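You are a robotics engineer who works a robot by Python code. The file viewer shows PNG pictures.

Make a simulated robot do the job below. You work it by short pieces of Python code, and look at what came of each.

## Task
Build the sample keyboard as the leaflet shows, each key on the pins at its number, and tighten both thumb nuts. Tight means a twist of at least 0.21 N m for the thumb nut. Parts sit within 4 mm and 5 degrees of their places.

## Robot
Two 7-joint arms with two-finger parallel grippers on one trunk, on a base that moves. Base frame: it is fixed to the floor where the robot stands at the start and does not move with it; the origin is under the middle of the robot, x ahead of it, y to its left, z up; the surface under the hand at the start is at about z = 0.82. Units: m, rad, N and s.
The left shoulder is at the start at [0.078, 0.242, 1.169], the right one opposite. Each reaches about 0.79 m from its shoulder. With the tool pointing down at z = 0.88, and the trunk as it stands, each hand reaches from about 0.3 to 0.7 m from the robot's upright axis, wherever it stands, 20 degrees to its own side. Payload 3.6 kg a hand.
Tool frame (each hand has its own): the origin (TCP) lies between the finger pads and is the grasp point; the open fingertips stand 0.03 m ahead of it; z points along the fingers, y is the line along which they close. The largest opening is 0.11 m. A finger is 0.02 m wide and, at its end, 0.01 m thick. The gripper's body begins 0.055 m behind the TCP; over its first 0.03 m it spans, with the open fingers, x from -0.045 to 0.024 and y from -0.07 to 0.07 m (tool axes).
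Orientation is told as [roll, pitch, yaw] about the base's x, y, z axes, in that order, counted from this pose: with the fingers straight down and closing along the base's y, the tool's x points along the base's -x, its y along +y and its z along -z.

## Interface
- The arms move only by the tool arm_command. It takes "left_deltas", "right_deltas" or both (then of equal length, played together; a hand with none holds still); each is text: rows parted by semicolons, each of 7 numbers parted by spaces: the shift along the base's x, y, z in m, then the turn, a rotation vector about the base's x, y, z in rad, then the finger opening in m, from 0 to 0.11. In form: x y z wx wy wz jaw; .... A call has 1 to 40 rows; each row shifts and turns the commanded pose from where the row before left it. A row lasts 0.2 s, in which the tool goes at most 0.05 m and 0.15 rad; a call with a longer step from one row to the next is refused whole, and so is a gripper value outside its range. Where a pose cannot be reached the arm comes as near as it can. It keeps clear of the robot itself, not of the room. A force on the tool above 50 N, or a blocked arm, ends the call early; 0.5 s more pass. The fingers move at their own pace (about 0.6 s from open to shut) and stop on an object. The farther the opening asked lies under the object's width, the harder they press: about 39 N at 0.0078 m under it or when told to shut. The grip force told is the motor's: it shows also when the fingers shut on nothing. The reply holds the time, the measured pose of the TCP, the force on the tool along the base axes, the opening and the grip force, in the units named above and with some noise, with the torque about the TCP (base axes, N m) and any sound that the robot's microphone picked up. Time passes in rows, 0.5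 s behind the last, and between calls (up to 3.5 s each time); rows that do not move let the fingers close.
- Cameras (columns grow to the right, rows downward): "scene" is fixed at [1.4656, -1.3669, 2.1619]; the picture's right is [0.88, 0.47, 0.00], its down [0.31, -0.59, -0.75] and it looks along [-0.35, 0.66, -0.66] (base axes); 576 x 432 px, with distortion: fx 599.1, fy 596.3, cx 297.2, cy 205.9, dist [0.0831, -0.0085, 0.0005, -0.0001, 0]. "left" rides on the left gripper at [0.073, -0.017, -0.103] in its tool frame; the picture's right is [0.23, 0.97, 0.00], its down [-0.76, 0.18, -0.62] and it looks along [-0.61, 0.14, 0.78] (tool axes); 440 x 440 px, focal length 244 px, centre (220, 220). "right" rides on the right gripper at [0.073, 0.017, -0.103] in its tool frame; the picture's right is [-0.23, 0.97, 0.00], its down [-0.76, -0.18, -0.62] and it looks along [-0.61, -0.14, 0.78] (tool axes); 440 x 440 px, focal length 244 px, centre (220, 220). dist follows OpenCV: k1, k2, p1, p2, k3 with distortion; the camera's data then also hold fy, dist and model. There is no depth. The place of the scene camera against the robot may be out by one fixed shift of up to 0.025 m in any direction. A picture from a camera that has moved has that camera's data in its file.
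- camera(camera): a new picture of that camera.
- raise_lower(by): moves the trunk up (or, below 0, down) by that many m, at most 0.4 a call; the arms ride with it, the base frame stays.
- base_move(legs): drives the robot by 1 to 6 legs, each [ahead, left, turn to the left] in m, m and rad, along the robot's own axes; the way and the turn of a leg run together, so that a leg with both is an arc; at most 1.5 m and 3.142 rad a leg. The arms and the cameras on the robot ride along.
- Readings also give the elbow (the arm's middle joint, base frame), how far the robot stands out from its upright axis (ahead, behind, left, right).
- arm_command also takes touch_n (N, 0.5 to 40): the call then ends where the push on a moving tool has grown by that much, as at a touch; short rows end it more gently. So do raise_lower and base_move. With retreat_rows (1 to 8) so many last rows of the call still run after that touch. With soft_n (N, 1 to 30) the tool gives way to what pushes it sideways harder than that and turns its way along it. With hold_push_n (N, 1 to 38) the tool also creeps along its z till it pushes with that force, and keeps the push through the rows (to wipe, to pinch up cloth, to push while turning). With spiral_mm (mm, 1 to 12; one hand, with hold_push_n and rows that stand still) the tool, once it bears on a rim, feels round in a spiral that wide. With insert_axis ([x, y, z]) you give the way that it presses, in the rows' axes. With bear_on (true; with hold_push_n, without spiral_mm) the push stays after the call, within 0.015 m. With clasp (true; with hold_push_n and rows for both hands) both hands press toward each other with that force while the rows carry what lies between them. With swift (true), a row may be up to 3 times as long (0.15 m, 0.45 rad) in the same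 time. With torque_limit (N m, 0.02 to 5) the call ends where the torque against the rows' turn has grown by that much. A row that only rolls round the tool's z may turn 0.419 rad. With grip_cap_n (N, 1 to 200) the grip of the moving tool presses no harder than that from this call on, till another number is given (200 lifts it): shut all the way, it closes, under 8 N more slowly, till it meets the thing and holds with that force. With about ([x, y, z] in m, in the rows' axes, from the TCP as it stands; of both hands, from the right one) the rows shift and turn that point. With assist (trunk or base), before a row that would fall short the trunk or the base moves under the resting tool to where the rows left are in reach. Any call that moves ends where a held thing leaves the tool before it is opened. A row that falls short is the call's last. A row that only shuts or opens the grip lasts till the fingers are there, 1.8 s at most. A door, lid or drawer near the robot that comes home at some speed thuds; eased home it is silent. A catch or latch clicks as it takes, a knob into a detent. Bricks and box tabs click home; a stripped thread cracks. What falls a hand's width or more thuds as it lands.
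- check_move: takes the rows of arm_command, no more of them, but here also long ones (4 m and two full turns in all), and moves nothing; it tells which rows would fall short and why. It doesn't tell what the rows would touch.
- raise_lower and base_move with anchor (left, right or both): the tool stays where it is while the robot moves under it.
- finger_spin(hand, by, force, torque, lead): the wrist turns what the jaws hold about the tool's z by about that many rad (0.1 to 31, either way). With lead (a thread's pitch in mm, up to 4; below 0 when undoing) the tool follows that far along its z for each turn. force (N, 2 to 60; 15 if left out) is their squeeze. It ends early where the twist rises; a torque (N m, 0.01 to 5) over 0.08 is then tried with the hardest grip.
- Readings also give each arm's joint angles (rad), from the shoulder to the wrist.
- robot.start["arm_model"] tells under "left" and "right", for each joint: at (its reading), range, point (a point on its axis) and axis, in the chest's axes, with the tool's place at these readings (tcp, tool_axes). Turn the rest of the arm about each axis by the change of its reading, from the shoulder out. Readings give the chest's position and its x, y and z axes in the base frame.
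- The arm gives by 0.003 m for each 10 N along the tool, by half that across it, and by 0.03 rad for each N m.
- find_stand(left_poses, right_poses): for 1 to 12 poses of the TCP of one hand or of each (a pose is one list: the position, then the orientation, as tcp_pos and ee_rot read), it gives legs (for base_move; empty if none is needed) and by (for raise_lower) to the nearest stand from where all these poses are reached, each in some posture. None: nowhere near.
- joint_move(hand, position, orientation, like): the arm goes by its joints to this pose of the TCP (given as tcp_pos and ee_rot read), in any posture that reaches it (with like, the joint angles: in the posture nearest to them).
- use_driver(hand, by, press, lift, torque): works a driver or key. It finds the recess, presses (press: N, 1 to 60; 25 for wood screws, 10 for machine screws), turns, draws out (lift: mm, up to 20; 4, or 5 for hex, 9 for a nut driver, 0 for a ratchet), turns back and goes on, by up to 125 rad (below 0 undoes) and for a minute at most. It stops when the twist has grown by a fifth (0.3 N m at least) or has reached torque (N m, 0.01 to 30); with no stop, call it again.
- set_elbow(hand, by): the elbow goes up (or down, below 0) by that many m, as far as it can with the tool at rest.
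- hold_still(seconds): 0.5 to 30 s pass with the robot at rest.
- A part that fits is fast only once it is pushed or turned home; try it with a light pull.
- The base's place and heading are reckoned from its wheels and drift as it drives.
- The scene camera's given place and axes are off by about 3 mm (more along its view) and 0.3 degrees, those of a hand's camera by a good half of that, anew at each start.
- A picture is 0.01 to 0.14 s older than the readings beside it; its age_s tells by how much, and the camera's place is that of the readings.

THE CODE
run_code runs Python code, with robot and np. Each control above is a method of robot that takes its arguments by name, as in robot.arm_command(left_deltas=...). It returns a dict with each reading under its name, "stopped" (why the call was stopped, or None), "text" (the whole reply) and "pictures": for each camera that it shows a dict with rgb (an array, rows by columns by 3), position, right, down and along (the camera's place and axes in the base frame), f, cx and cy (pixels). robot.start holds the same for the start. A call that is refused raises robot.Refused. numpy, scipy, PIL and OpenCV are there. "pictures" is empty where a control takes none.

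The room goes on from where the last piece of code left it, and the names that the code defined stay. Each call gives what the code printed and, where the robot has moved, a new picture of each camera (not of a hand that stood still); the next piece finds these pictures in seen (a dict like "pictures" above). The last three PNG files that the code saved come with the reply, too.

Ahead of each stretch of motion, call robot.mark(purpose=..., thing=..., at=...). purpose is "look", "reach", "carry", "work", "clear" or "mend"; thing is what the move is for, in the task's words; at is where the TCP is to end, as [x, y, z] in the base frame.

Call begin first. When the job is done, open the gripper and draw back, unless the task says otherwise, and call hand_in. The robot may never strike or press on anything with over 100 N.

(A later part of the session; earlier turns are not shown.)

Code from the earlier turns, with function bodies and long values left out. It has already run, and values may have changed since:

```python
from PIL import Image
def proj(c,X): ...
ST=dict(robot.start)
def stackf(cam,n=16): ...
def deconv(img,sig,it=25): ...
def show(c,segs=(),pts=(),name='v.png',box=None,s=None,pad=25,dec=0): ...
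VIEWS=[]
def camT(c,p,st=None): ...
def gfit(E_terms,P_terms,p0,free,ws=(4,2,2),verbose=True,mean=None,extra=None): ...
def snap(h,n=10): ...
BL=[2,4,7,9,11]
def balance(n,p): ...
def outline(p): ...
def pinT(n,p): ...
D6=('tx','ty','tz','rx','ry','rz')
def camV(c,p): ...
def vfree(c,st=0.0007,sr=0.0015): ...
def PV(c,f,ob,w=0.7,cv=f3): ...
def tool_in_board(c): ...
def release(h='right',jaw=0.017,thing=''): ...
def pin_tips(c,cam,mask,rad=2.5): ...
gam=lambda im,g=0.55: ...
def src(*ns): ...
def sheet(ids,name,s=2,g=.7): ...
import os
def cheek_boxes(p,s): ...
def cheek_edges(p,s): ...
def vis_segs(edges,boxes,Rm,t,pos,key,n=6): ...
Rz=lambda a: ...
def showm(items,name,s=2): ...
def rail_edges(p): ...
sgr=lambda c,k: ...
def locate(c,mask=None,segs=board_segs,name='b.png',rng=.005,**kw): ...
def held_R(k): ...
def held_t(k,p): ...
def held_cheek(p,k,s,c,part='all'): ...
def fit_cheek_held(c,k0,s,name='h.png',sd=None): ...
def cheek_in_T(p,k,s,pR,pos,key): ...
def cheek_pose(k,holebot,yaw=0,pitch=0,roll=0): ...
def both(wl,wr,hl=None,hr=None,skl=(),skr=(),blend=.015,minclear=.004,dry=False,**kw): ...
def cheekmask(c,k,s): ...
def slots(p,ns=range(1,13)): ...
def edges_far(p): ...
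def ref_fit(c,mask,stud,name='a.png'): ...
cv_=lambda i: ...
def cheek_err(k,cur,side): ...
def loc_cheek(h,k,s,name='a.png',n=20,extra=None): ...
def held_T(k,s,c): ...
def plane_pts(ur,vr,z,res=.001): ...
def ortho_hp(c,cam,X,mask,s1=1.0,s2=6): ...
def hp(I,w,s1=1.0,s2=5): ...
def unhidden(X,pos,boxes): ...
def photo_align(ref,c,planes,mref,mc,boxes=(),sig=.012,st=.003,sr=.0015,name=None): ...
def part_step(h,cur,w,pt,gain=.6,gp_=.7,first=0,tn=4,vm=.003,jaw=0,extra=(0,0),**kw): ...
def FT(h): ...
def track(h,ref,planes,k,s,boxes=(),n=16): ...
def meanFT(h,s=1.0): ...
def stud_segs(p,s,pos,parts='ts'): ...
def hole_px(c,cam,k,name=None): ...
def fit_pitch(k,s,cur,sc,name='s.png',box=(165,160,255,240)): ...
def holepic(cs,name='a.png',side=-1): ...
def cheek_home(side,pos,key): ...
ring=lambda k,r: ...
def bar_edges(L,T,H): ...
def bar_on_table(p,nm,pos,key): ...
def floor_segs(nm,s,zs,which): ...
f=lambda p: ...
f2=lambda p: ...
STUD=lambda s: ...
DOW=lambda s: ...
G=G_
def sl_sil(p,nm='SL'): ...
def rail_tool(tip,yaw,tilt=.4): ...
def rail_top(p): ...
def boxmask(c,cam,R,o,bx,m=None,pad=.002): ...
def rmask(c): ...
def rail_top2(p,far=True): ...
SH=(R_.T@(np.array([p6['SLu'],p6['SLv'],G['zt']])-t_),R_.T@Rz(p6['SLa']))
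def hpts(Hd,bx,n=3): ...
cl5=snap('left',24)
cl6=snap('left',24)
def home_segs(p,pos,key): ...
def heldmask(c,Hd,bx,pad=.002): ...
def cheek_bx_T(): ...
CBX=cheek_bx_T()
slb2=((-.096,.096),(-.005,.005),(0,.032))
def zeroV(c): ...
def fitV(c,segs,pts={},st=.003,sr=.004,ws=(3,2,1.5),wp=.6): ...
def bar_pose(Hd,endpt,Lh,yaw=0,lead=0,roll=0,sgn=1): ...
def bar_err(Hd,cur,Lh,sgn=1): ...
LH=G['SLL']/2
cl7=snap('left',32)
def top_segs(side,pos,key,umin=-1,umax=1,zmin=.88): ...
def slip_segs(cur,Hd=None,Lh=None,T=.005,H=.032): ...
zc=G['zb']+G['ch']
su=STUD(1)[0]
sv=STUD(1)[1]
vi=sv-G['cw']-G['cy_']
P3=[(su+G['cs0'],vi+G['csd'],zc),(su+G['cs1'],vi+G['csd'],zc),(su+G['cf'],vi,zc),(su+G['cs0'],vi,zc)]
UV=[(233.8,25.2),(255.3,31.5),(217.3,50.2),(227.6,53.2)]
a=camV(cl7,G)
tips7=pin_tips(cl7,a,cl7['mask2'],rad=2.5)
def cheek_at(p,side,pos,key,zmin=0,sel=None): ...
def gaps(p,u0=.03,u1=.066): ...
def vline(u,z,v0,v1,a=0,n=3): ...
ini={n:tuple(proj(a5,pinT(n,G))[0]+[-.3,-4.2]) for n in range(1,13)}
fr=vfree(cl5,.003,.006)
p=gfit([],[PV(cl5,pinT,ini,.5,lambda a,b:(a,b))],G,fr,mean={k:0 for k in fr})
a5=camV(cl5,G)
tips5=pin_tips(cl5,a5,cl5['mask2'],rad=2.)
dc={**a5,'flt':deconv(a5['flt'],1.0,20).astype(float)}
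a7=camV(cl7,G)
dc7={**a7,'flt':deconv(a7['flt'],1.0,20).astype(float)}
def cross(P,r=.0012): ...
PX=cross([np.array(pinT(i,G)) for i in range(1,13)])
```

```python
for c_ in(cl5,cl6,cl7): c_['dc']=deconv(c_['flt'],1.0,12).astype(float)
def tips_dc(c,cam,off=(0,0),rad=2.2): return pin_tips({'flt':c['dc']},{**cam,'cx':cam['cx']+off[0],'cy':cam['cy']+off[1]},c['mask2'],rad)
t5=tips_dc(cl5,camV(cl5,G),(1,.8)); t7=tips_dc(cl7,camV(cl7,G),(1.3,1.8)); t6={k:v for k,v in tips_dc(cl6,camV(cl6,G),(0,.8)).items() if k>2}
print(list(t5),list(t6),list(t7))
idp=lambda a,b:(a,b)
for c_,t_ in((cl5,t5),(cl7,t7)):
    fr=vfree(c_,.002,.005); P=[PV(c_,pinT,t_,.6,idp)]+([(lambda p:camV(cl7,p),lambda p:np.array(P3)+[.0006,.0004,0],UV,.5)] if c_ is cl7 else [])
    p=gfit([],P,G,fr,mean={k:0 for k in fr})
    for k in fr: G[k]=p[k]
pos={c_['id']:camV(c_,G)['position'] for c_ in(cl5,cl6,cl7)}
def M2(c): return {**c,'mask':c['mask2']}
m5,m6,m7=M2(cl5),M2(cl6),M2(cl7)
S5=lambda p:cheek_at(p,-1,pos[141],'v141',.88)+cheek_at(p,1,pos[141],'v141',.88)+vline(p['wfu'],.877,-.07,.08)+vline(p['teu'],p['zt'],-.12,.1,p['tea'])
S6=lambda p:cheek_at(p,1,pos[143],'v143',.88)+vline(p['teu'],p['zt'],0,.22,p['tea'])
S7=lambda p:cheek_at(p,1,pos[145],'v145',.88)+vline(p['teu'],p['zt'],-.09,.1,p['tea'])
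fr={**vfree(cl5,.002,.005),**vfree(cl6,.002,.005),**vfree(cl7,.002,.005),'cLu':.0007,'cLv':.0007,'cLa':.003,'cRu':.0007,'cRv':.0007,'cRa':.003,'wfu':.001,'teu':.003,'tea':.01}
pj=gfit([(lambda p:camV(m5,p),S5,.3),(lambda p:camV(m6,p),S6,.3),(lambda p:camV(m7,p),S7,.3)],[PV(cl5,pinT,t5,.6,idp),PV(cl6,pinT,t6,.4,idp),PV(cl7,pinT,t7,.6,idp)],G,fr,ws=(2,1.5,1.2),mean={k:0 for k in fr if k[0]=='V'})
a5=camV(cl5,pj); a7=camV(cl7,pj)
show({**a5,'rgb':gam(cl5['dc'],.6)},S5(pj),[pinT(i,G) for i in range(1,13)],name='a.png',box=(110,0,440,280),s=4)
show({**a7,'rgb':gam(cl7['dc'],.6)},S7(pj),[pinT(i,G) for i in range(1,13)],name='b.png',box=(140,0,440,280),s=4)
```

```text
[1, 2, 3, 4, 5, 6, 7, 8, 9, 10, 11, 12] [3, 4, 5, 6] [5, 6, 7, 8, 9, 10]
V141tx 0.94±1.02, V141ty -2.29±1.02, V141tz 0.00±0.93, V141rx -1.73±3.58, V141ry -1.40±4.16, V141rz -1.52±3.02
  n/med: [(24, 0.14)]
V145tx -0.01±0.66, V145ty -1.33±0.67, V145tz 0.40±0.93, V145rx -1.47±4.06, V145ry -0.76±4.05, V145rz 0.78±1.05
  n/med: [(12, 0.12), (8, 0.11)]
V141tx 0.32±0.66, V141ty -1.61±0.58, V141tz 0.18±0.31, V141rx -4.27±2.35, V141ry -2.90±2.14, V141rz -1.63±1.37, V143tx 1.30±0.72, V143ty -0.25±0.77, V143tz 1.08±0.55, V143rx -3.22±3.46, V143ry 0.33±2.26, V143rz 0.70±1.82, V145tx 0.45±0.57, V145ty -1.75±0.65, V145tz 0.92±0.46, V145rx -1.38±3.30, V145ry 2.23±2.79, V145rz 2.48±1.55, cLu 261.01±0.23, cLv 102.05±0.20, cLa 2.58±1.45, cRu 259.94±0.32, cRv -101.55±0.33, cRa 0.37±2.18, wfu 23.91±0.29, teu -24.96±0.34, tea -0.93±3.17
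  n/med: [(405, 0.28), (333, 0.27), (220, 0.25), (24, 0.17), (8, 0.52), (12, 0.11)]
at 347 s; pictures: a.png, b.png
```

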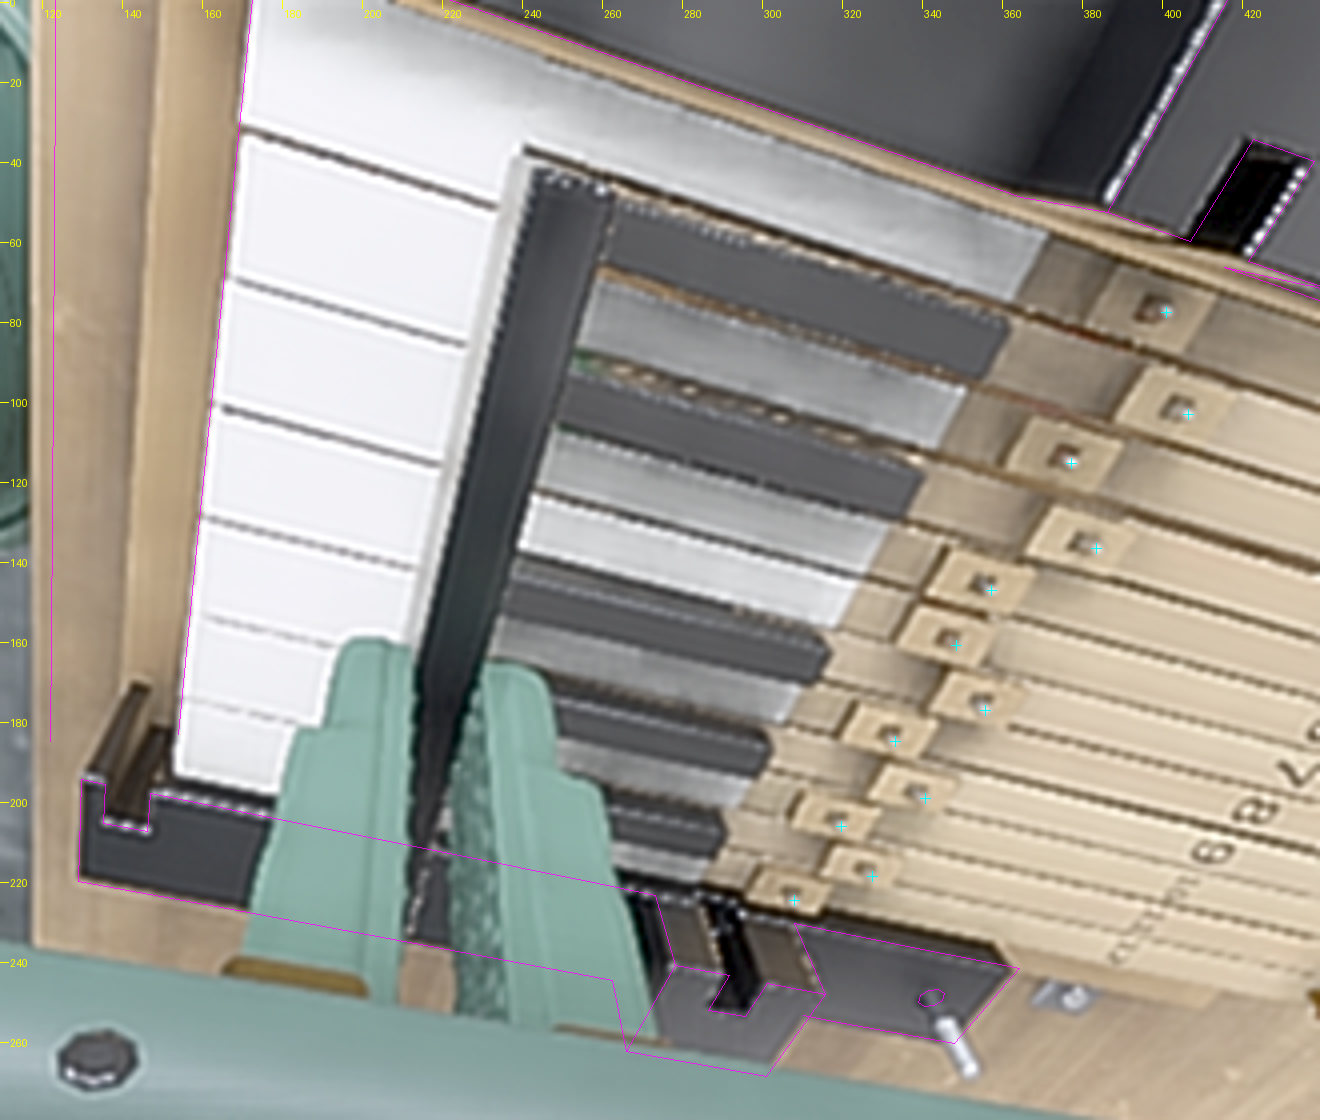

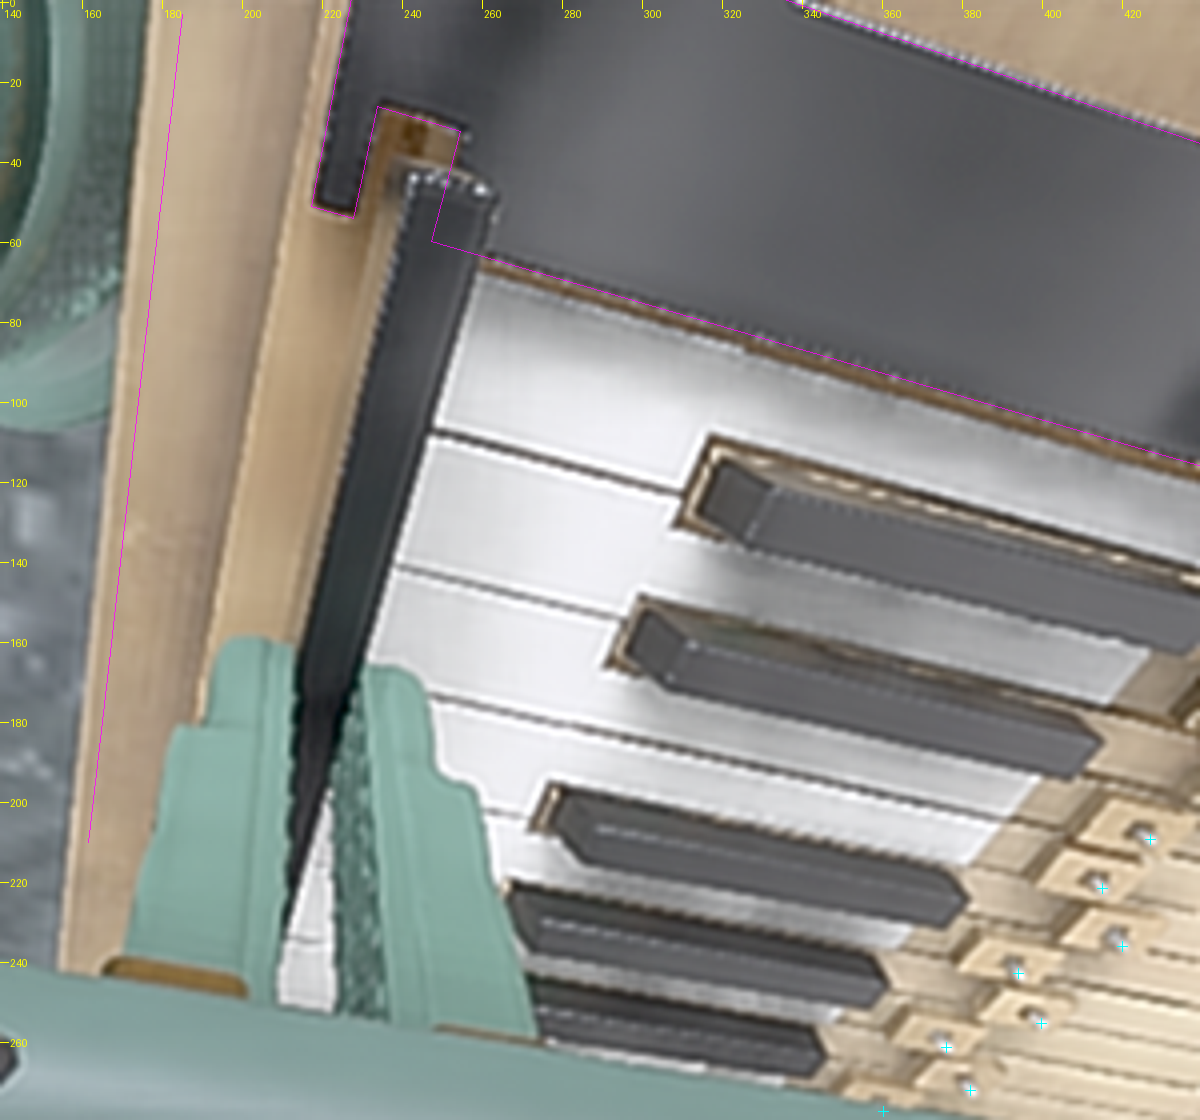

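```python
pj['teu']=-.0312; pj['tea']=0
S5b=lambda p:S5(p)+vline(p['bfu'],p['zb'],-.075,.1)
S7b=lambda p:S7(p)+vline(p['bfu'],p['zb'],.0,.1)
fr['bfu']=.001
pj=gfit([(lambda p:camV(m5,p),S5b,.3),(lambda p:camV(m6,p),S6,.3),(lambda p:camV(m7,p),S7b,.3)],[PV(cl5,pinT,t5,.6,idp),PV(cl6,pinT,t6,.4,idp),PV(cl7,pinT,t7,.6,idp)],pj,fr,ws=(2,1.5,1.2),mean={**{k:G[k] for k in fr},**{k:0 for k in fr if k[0]=='V'},'teu':-.0312})
G.update(pj)
def slot_T(side,which='f'):
    n='L' if side==1 else 'R'; a0,a1,d=(G['cs0'],G['cs1'],G['csd']) if which=='f' else (G['ct0'],G['ct1'],G['ctd'])
    return np.array([G['c%su'%n],G['c%sv'%n],0])+Rz(G['c%sa'%n])@[(a0+a1)/2,-side*(G['cw']-d+G['cy_']),0]
print('slots',slot_T(1)*1000,slot_T(-1)*1000,(G['cs1']-G['cs0']))
cur=tool_in_board(cl7); bar_err(SH,cur,LH); a7=camV(cl7,G)
dc={**a7,'flt':cl7['dc']}
showm([(dc,S7b(G)+slip_segs(cur),(212,15,272,75),10),(dc,S7b(G)+slip_segs(cur),(180,110,260,190),7)],'b.png'); os.remove('_t.png')
```

```text
V141tx 0.84±0.62, V141ty -1.94±0.51, V141tz 0.27±0.25, V141rx -3.64±2.06, V141ry -1.01±2.01, V141rz -0.65±1.15, V143tx 0.30±0.67, V143ty -0.75±0.72, V143tz 0.12±0.54, V143rx -3.37±3.37, V143ry -3.74±2.09, V143rz 2.66±1.59, V145tx 0.71±0.52, V145ty -1.88±0.60, V145tz 1.06±0.42, V145rx -1.77±3.18, V145ry 3.67±2.45, V145rz 3.09±1.30, cLu 261.09±0.22, cLv 101.99±0.19, cLa 3.07±1.30, cRu 260.11±0.30, cRv -101.33±0.33, cRa -1.33±2.15, wfu 24.08±0.26, teu -30.61±0.26, tea 0.32±1.54, bfu -0.93±0.23
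  n/med: [(535, 0.18), (392, 0.23), (345, 0.17), (24, 0.16), (8, 0.5), (12, 0.08)]
slots [15.22063731 96.14537016  0.        ] [ 14.23093395 -95.91326037   0.        ] 0.01149259471293021
near end [ 17.49  92.34 893.11] far end [ 19.16 -98.83 897.47] roll,lead,yaw [ 5.1 22.7  8.8]
at 347 s; pictures: b.png
```

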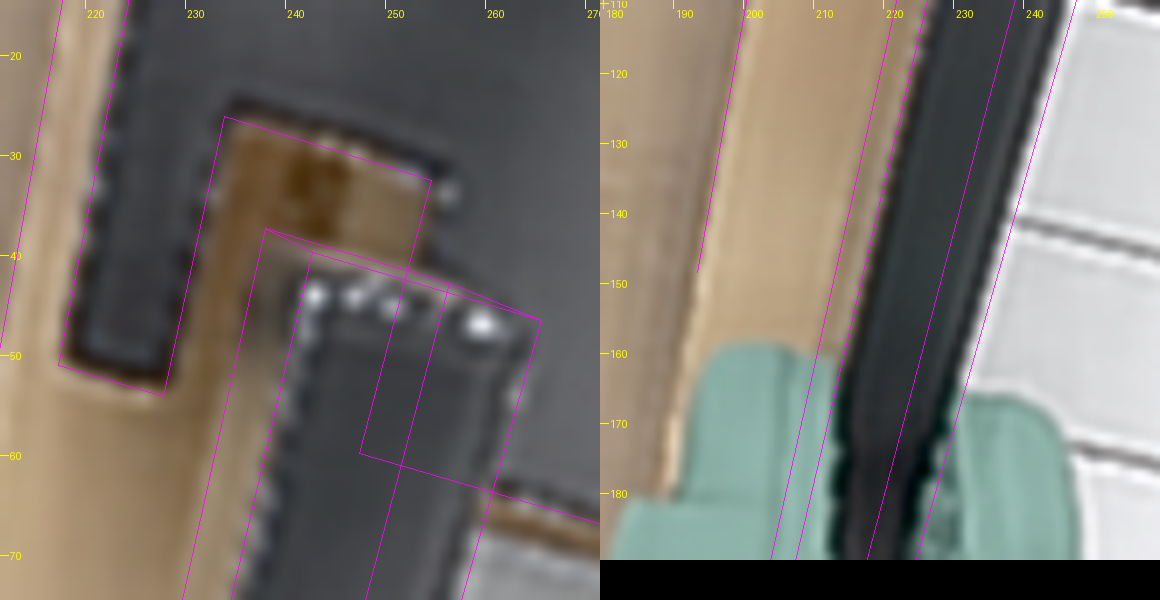

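```python
KW=plane_pts((.026,.235),(-.082,.083),.877,.0008)
BKB=[((.072,.177),(balance(n,G)[1]-.006,balance(n,G)[1]+.006),(.87,.8885)) for n in BL]
def trackL(ref,Hd,bx,planes,segf,boxes=(),n=32,name='b.png',zoom=((212,15,272,75),10)):
    c=snap('left',n); c['mask2']=heldmask(c,Hd,bx); c['dc']=deconv(c['flt'],1.0,12).astype(float)
    for j,a_ in enumerate(D6): G['V%d'%c['id']+a_]=G['V%d'%ref['id']+a_] if j<3 else 0.
    G.update(photo_align(ref,c,planes,ref['mask2'],c['mask2'],boxes,st=.003,sr=.004)); return c
def bar_step(h,cur,Hd,Lh,endpt,yaw,lead,roll=0,gain=1,gp_=1,first=0,tn=3,vm=.003,extra=(0,0),**kw):
    w=bar_pose(Hd,endpt,Lh,yaw,lead,roll,**kw); return part_step(h,cur,w,Hd[0]+Hd[1]@[Lh,0,0],gain=gain,gp_=gp_,first=first,tn=tn,vm=vm,extra=extra)
r=bar_step('left',cur,SH,LH,(.0152,.0955,.889),-.003,.025,gain=.8,gp_=.9,first=-.002,tn=3,vm=.003)
c8=trackL(cl7,SH,slb2,[KW],None,CBX+BKB); cur=tool_in_board(c8); bar_err(SH,cur,LH); FT('left')
a8=camV(c8,G); dc={**a8,'flt':c8['dc']}
showm([(dc,[],(218,20,278,80),10),(dc,S7b(G)+slip_segs(cur),(218,20,278,80),10)],'b.png'); os.remove('_t.png')
show({**a8,'rgb':gam(c8['dc'],.6)},S7b(G),[pinT(i,G) for i in range(1,13)],name='a.png',box=(140,0,440,280),s=3)
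```

```text
left t 347.3 pos [0.3956, -0.0156, 0.9456] rot [0.002, -0.025, -1.93] F [-0.2, 0.4, -1.3] T [0.02, 0.0, 0.01] gap 0.0089 grip 38.9 stopped: None
    left joints allow a turn about the tool's z of: [4.189, -0.524] | stops so far: 1, the hardest at 63 N
view 146
photo [ 0.89 -3.04  1.69 -2.09  3.88  5.15] ± [0.19 0.12 0.17 0.64 0.68 0.33] n [16683] ncc [0.96]
near end [ 15.33  94.77 889.54] far end [ 14.12 -96.38 895.23] roll,lead,yaw [ 1.8 29.8 -6.4]
force [-0.3  0.3 -1.3] torque [0.02 0.01 0.01]
at 347 s; pictures: scene, left, b.png, a.png
```

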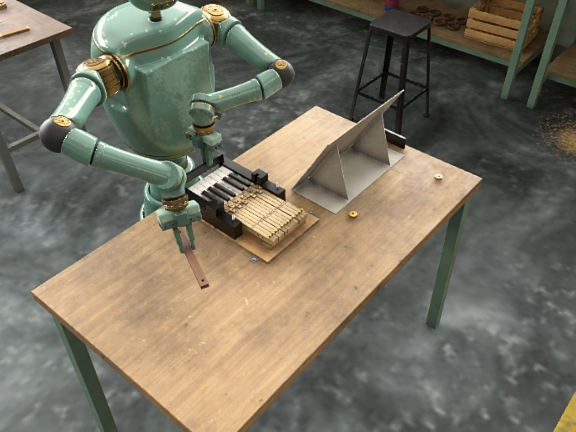

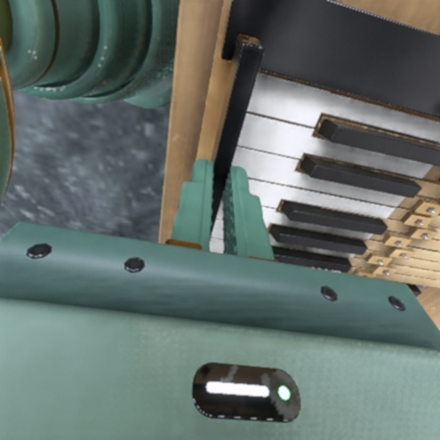

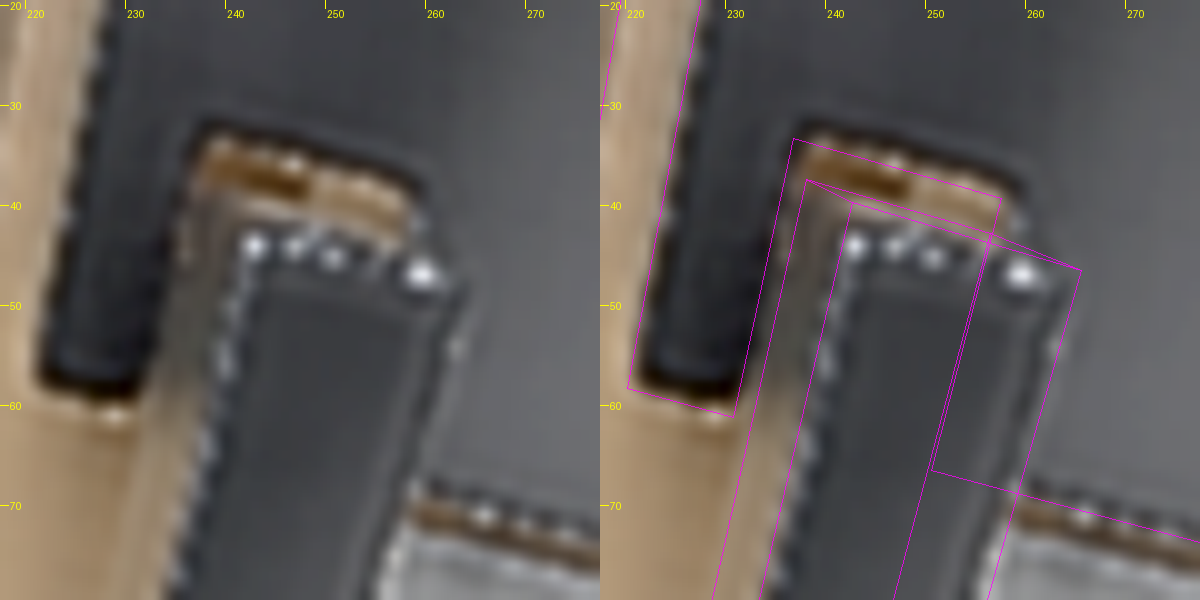

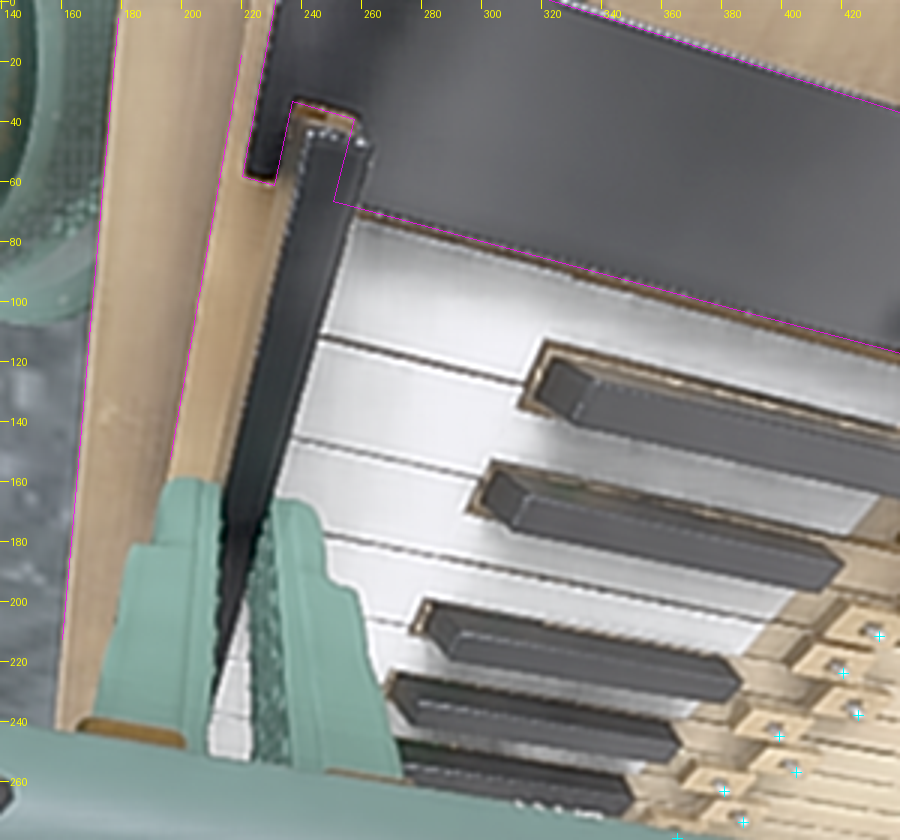

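```python
r=bar_step('left',cur,SH,LH,(.0154,.0957,.8825),-.004,.028,gain=.4,gp_=.9,first=-.001,tn=2.5,vm=.002)
c9=trackL(cl7,SH,slb2,[KW],None,CBX+BKB); cur=tool_in_board(c9); bar_err(SH,cur,LH); FT('left')
def look_slip(c,cur):
    a8=camV(c,G); dc={**a8,'flt':c['dc']}
    showm([(dc,[],(218,20,278,80),10),(dc,S7b(G)+slip_segs(cur),(218,20,278,80),10)],'b.png'); os.remove('_t.png')
look_slip(c9,cur)
```

```text
left t 348.6 pos [0.397, -0.0144, 0.9382] rot [0.002, -0.023, -1.931] F [0.4, 0.0, 0.0] T [0.05, -0.06, 0.01] gap 0.0089 grip 39.3 stopped: None
    left joints allow a turn about the tool's z of: [4.014, -0.524] | stops so far: 1, the hardest at 63 N
view 147
photo [ 2.14 -1.9   1.71 -0.74  6.65  6.18] ± [0.19 0.13 0.18 0.7  0.68 0.36] n [15125] ncc [0.96]
near end [ 15.58  95.43 881.55] far end [ 14.24 -95.73 886.7 ] roll,lead,yaw [ 1.4 27.  -7. ]
force [0.4 0.1 0. ] torque [ 0.07 -0.04  0.01]
at 349 s; pictures: scene, left, b.png
```

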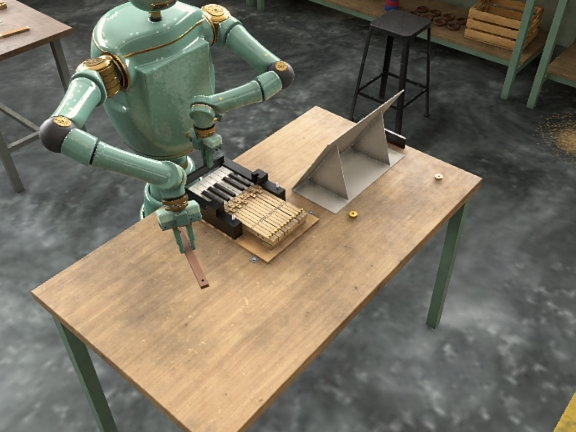

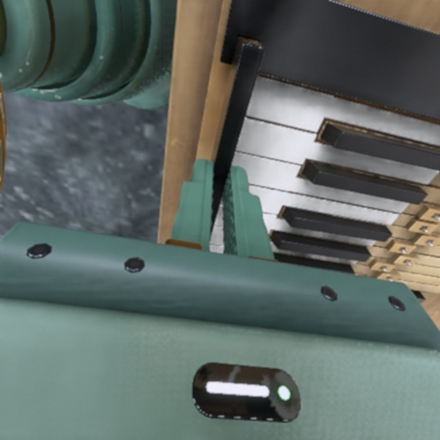

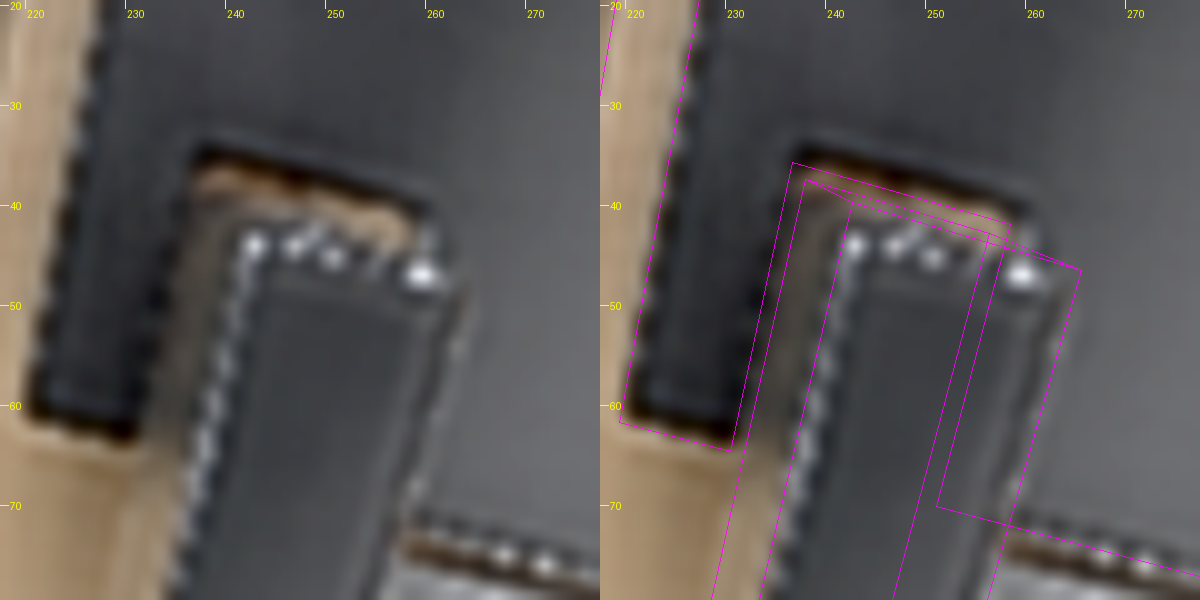

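```python
r=bar_step('left',cur,SH,LH,(.0155,.0958,.876),-.004,.022,gain=.6,gp_=.9,first=-.0003,tn=2,vm=.0015)
c10=trackL(cl7,SH,slb2,[KW],None,CBX+BKB); cur=tool_in_board(c10); bar_err(SH,cur,LH); FT('left'); look_slip(c10,cur)
```

```text
left t 350.0 pos [0.3982, -0.0128, 0.9312] rot [0.005, -0.016, -1.921] F [1.2, -0.9, -0.1] T [-0.05, -0.09, 0.05] gap 0.0089 grip 39.3 stopped: None
    left joints allow a turn about the tool's z of: [4.014, -0.698] | stops so far: 1, the hardest at 63 N
view 148
photo [ 0.63 -2.25  0.17 -3.45  8.76  3.78] ± [0.21 0.14 0.18 0.8  0.74 0.39] n [14560] ncc [0.94]
near end [ 15.35  96.37 876.62] far end [ 15.42 -94.8  881.27] roll,lead,yaw [-0.6 24.4  0.3]
force [ 1.4 -0.4 -0.1] torque [-0.02 -0.1   0.05]
at 350 s; pictures: scene, left, b.png
```

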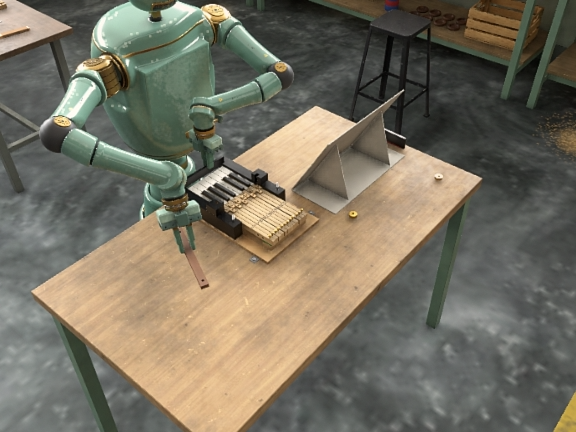

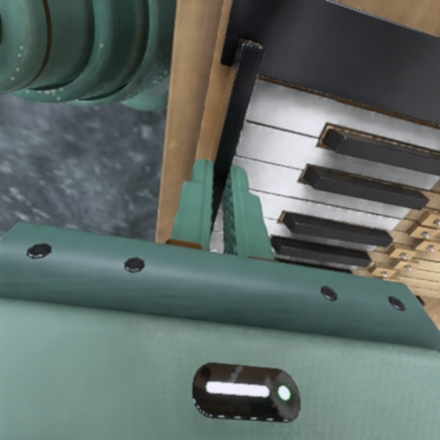

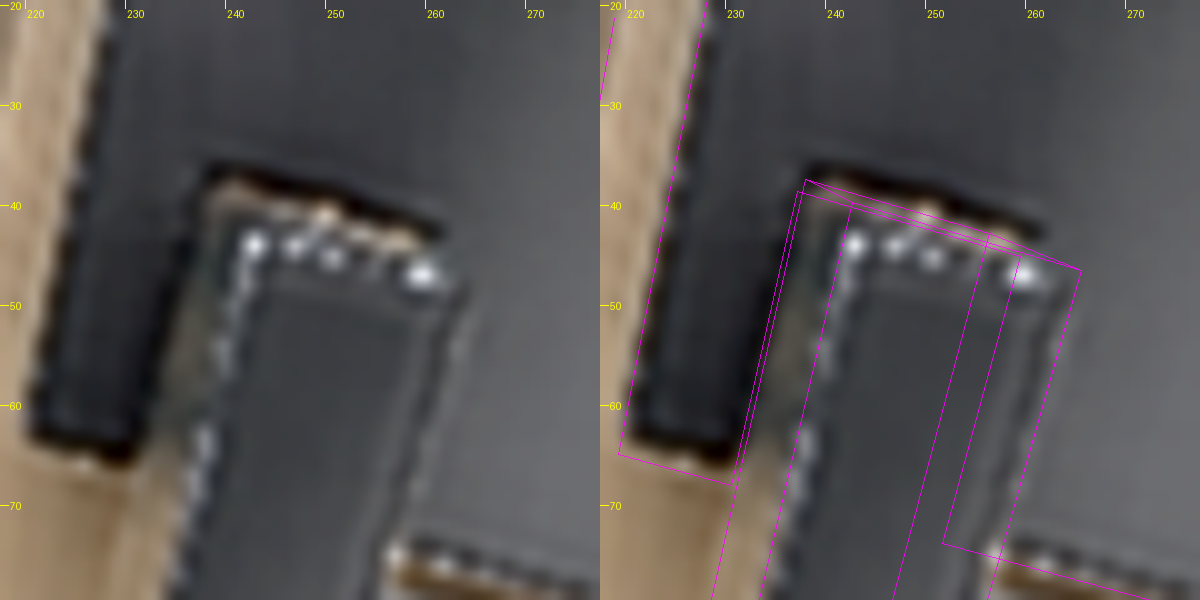

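```python
r=bar_step('left',cur,SH,LH,(.0152,.0957,.8565),-.003,.004,gain=.8,gp_=.8,first=-.003,tn=3,vm=.004)
c11=trackL(cl7,SH,slb2,[KW],None,CBX+BKB); cur=tool_in_board(c11); bar_err(SH,cur,LH); FT('left'); look_slip(c11,cur); print(cur[0])
```

```text
left t 351.5 pos [0.3958, -0.0143, 0.9105] rot [0.006, -0.001, -1.925] F [2.8, -0.6, 1.4] T [-0.1, -0.09, 0.18] gap 0.0089 grip 39.3 stopped: None
    left joints allow a turn about the tool's z of: [4.014, -0.873] | stops so far: 1, the hardest at 63 N
view 149
photo [ 2.39 -2.92  1.8   7.61  7.33  0.95] ± [0.26 0.15 0.22 1.08 0.94 0.55] n [10305] ncc [0.93]
near end [ 15.59  96.43 857.82] far end [ 14.56 -94.79 856.73] roll,lead,yaw [-0.2 -5.7 -5.4]
force [2.8 0.4 1.4] torque [-0.06 -0.12  0.18]
[0.01503078 0.02742049 0.91145288]
at 352 s; pictures: scene, left, b.png
```

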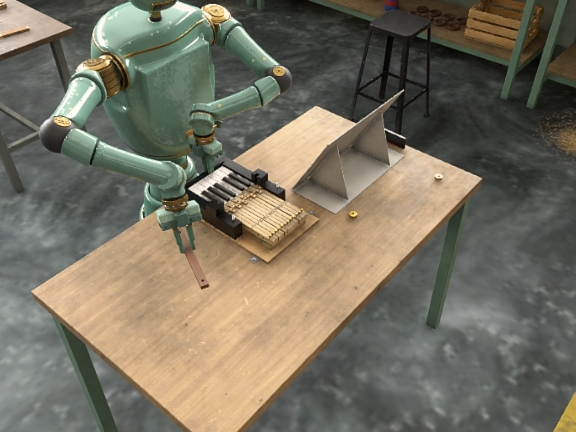

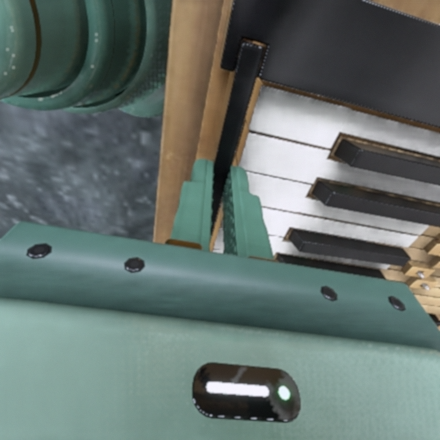

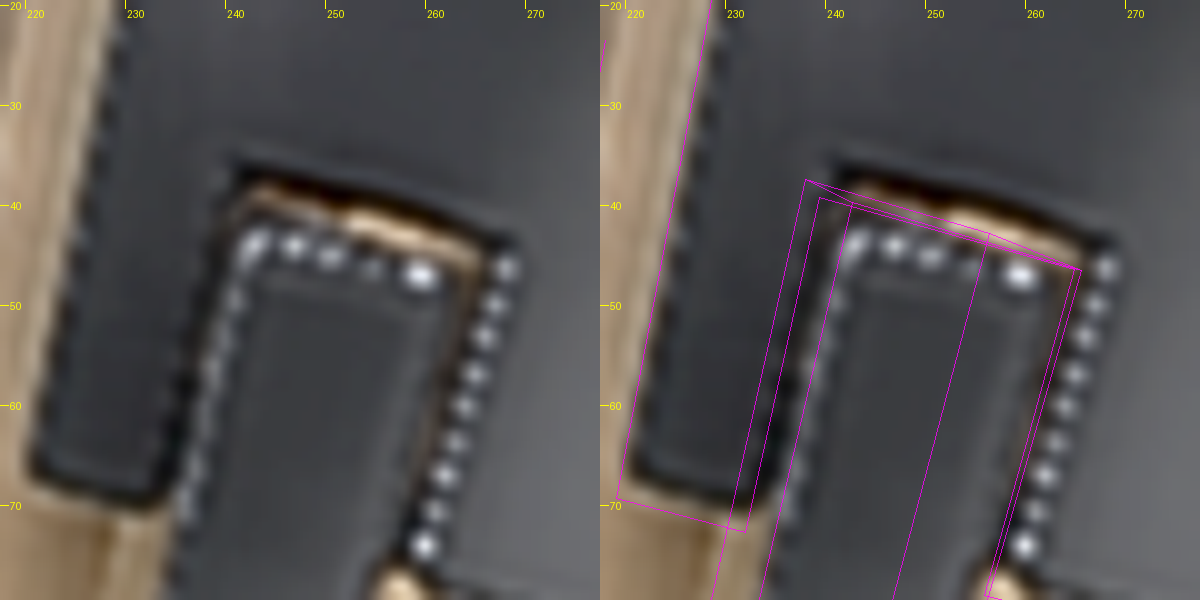

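```python
release('left',jaw=.017,thing='key slip'); print([l for l in ST['text'].split('\n') if 'sound' in l.lower() or 'hear' in l.lower()])
c12=snap('left',24); c12['mask2']=heldmask(c12,SH,slb2); c12['dc']=deconv(c12['flt'],1.0,12).astype(float)
for a_ in D6: G['V%d'%c12['id']+a_]=G['V%d'%c11['id']+a_]
G.update(photo_align(c11,c12,[KW],c11['mask2'],c12['mask2'],CBX+BKB,st=.003,sr=.01))
SLH_=[(np.array([.0152,0,G['zb']])+Rz(np.pi/2)@a_,np.array([.0152,0,G['zb']])+Rz(np.pi/2)@b_) for a_,b_ in bar_edges(.1912,.01,.032)]
a=camV(c12,G); sc=stackf('scene',12); sc['stand']=0; cs=camT(sc,G)
showm([({**a,'flt':c12['dc']},SLH_,(180,20,300,200),5)],'a.png')
showm([(cs,SLH_,(170,150,240,215),10)],'b.png'); os.remove('_t.png')
```

```text
gap 0.0169 F [-0.5, -0.3, 0.0]
[]
view 150
photo [ 1.06 -2.83  0.18  6.07  5.04  2.44] ± [0.22 0.14 0.17 0.9  0.74 0.45] n [10282] ncc [0.97]
at 352 s; pictures: scene, left, a.png, b.png
```

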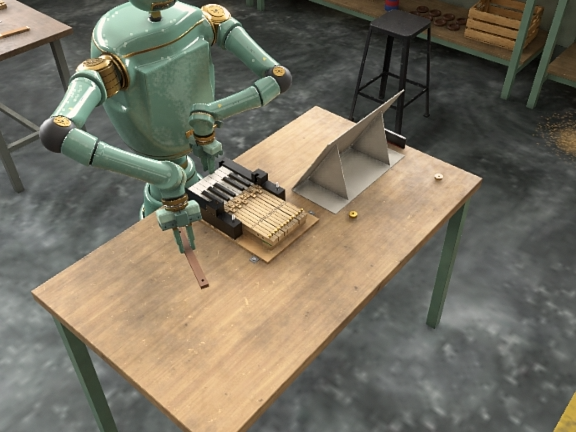

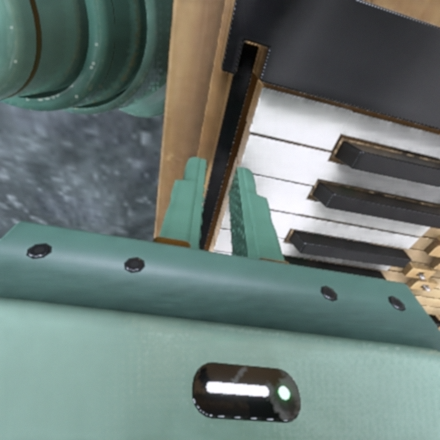

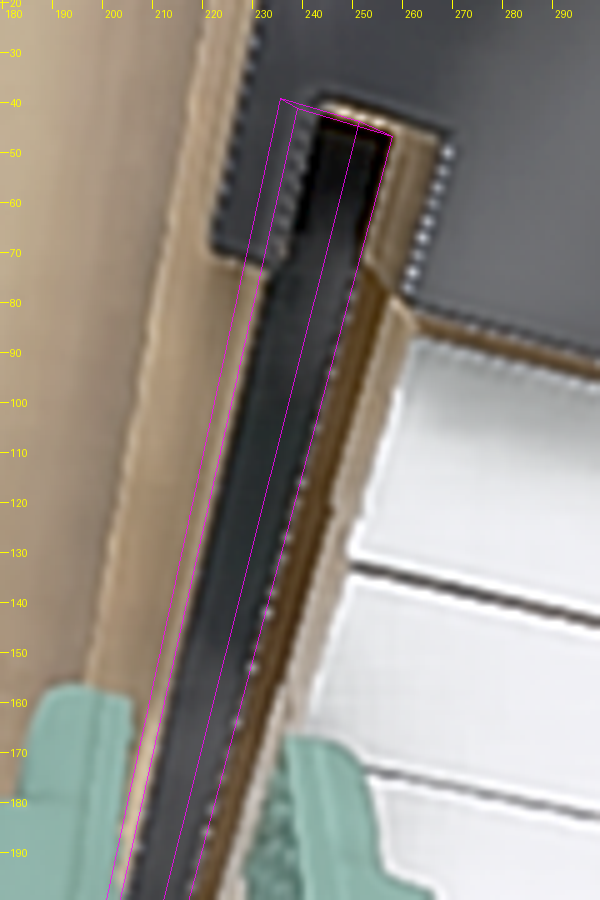

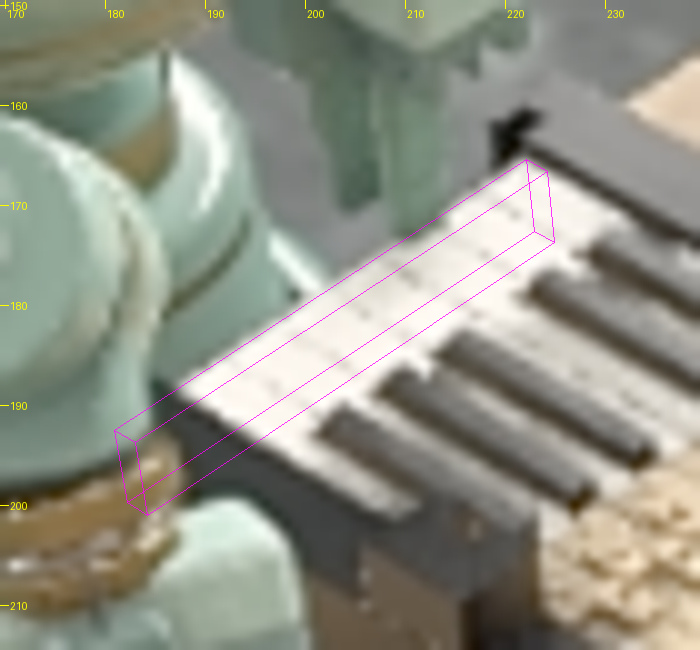

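```python
import glob; print(sorted(glob.glob('*.png'))); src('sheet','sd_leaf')
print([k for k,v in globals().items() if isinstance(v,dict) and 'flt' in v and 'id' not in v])
P=np.array([[.318,.645,.84],[.32,.39,.95]])
for c in VIEWS:
    try: cam=camV(c,G)
    except Exception as e: continue
    uv=proj(cam,P); d=(P-cam['position'])@cam['along']
    ok=[(0<u<440 and 0<v<440 and dd>0 and c['mask'][int(v),int(u)]>0) for (u,v),dd in zip(uv,d)]
    if any(ok): print(c['id'],c['hand'],ok,uv.round().tolist(),cam['position'].round(2))
showm([(cs,[],(375,115,420,160),14)],'a.png'); os.remove('_t.png')
```

```text
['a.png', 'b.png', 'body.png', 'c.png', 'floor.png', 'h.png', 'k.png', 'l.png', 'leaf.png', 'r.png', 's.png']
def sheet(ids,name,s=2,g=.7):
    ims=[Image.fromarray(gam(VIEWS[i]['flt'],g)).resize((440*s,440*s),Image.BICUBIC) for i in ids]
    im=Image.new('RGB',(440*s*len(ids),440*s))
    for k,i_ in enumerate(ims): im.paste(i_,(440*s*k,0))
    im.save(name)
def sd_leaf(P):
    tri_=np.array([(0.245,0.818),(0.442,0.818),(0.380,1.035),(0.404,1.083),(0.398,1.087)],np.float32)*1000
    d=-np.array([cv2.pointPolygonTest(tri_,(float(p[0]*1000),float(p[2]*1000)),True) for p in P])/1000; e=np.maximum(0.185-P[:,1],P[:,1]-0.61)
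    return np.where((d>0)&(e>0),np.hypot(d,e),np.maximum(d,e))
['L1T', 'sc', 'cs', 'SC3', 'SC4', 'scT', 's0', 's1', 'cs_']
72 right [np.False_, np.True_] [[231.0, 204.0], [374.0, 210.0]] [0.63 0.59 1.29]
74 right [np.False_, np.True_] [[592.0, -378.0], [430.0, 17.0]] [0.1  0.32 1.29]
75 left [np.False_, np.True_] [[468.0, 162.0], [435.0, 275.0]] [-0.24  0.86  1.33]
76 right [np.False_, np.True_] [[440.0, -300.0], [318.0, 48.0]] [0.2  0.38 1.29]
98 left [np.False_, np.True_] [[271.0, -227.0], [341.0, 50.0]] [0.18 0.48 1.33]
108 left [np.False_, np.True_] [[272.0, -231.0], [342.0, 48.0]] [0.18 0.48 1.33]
at 352 s; pictures: a.png
```

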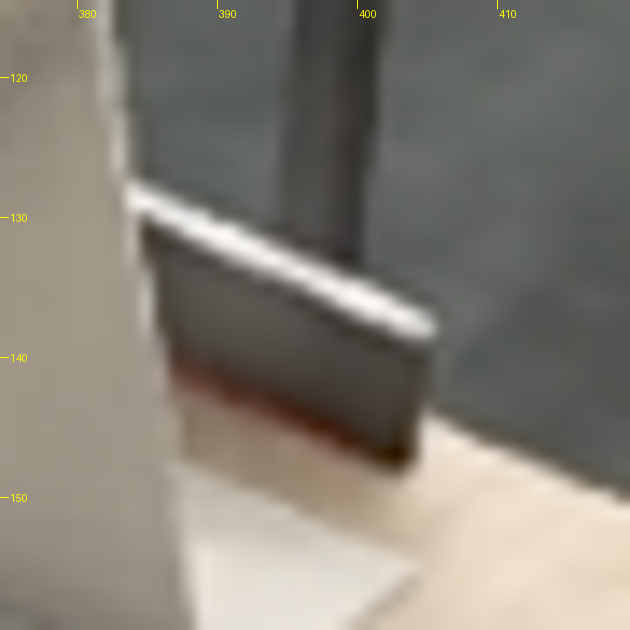

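View leaf.png

```text
The path leaf.png is not an absolute path, it should start with `/`. Maybe you meant /leaf.png?
```

```python
print(os.getcwd())
sheet([72,75],'a.png',s=2)
Image.open('leaf.png').save('b.png')
```

```text
/workdir/runs/start0
at 352 s; pictures: a.png, b.png
```

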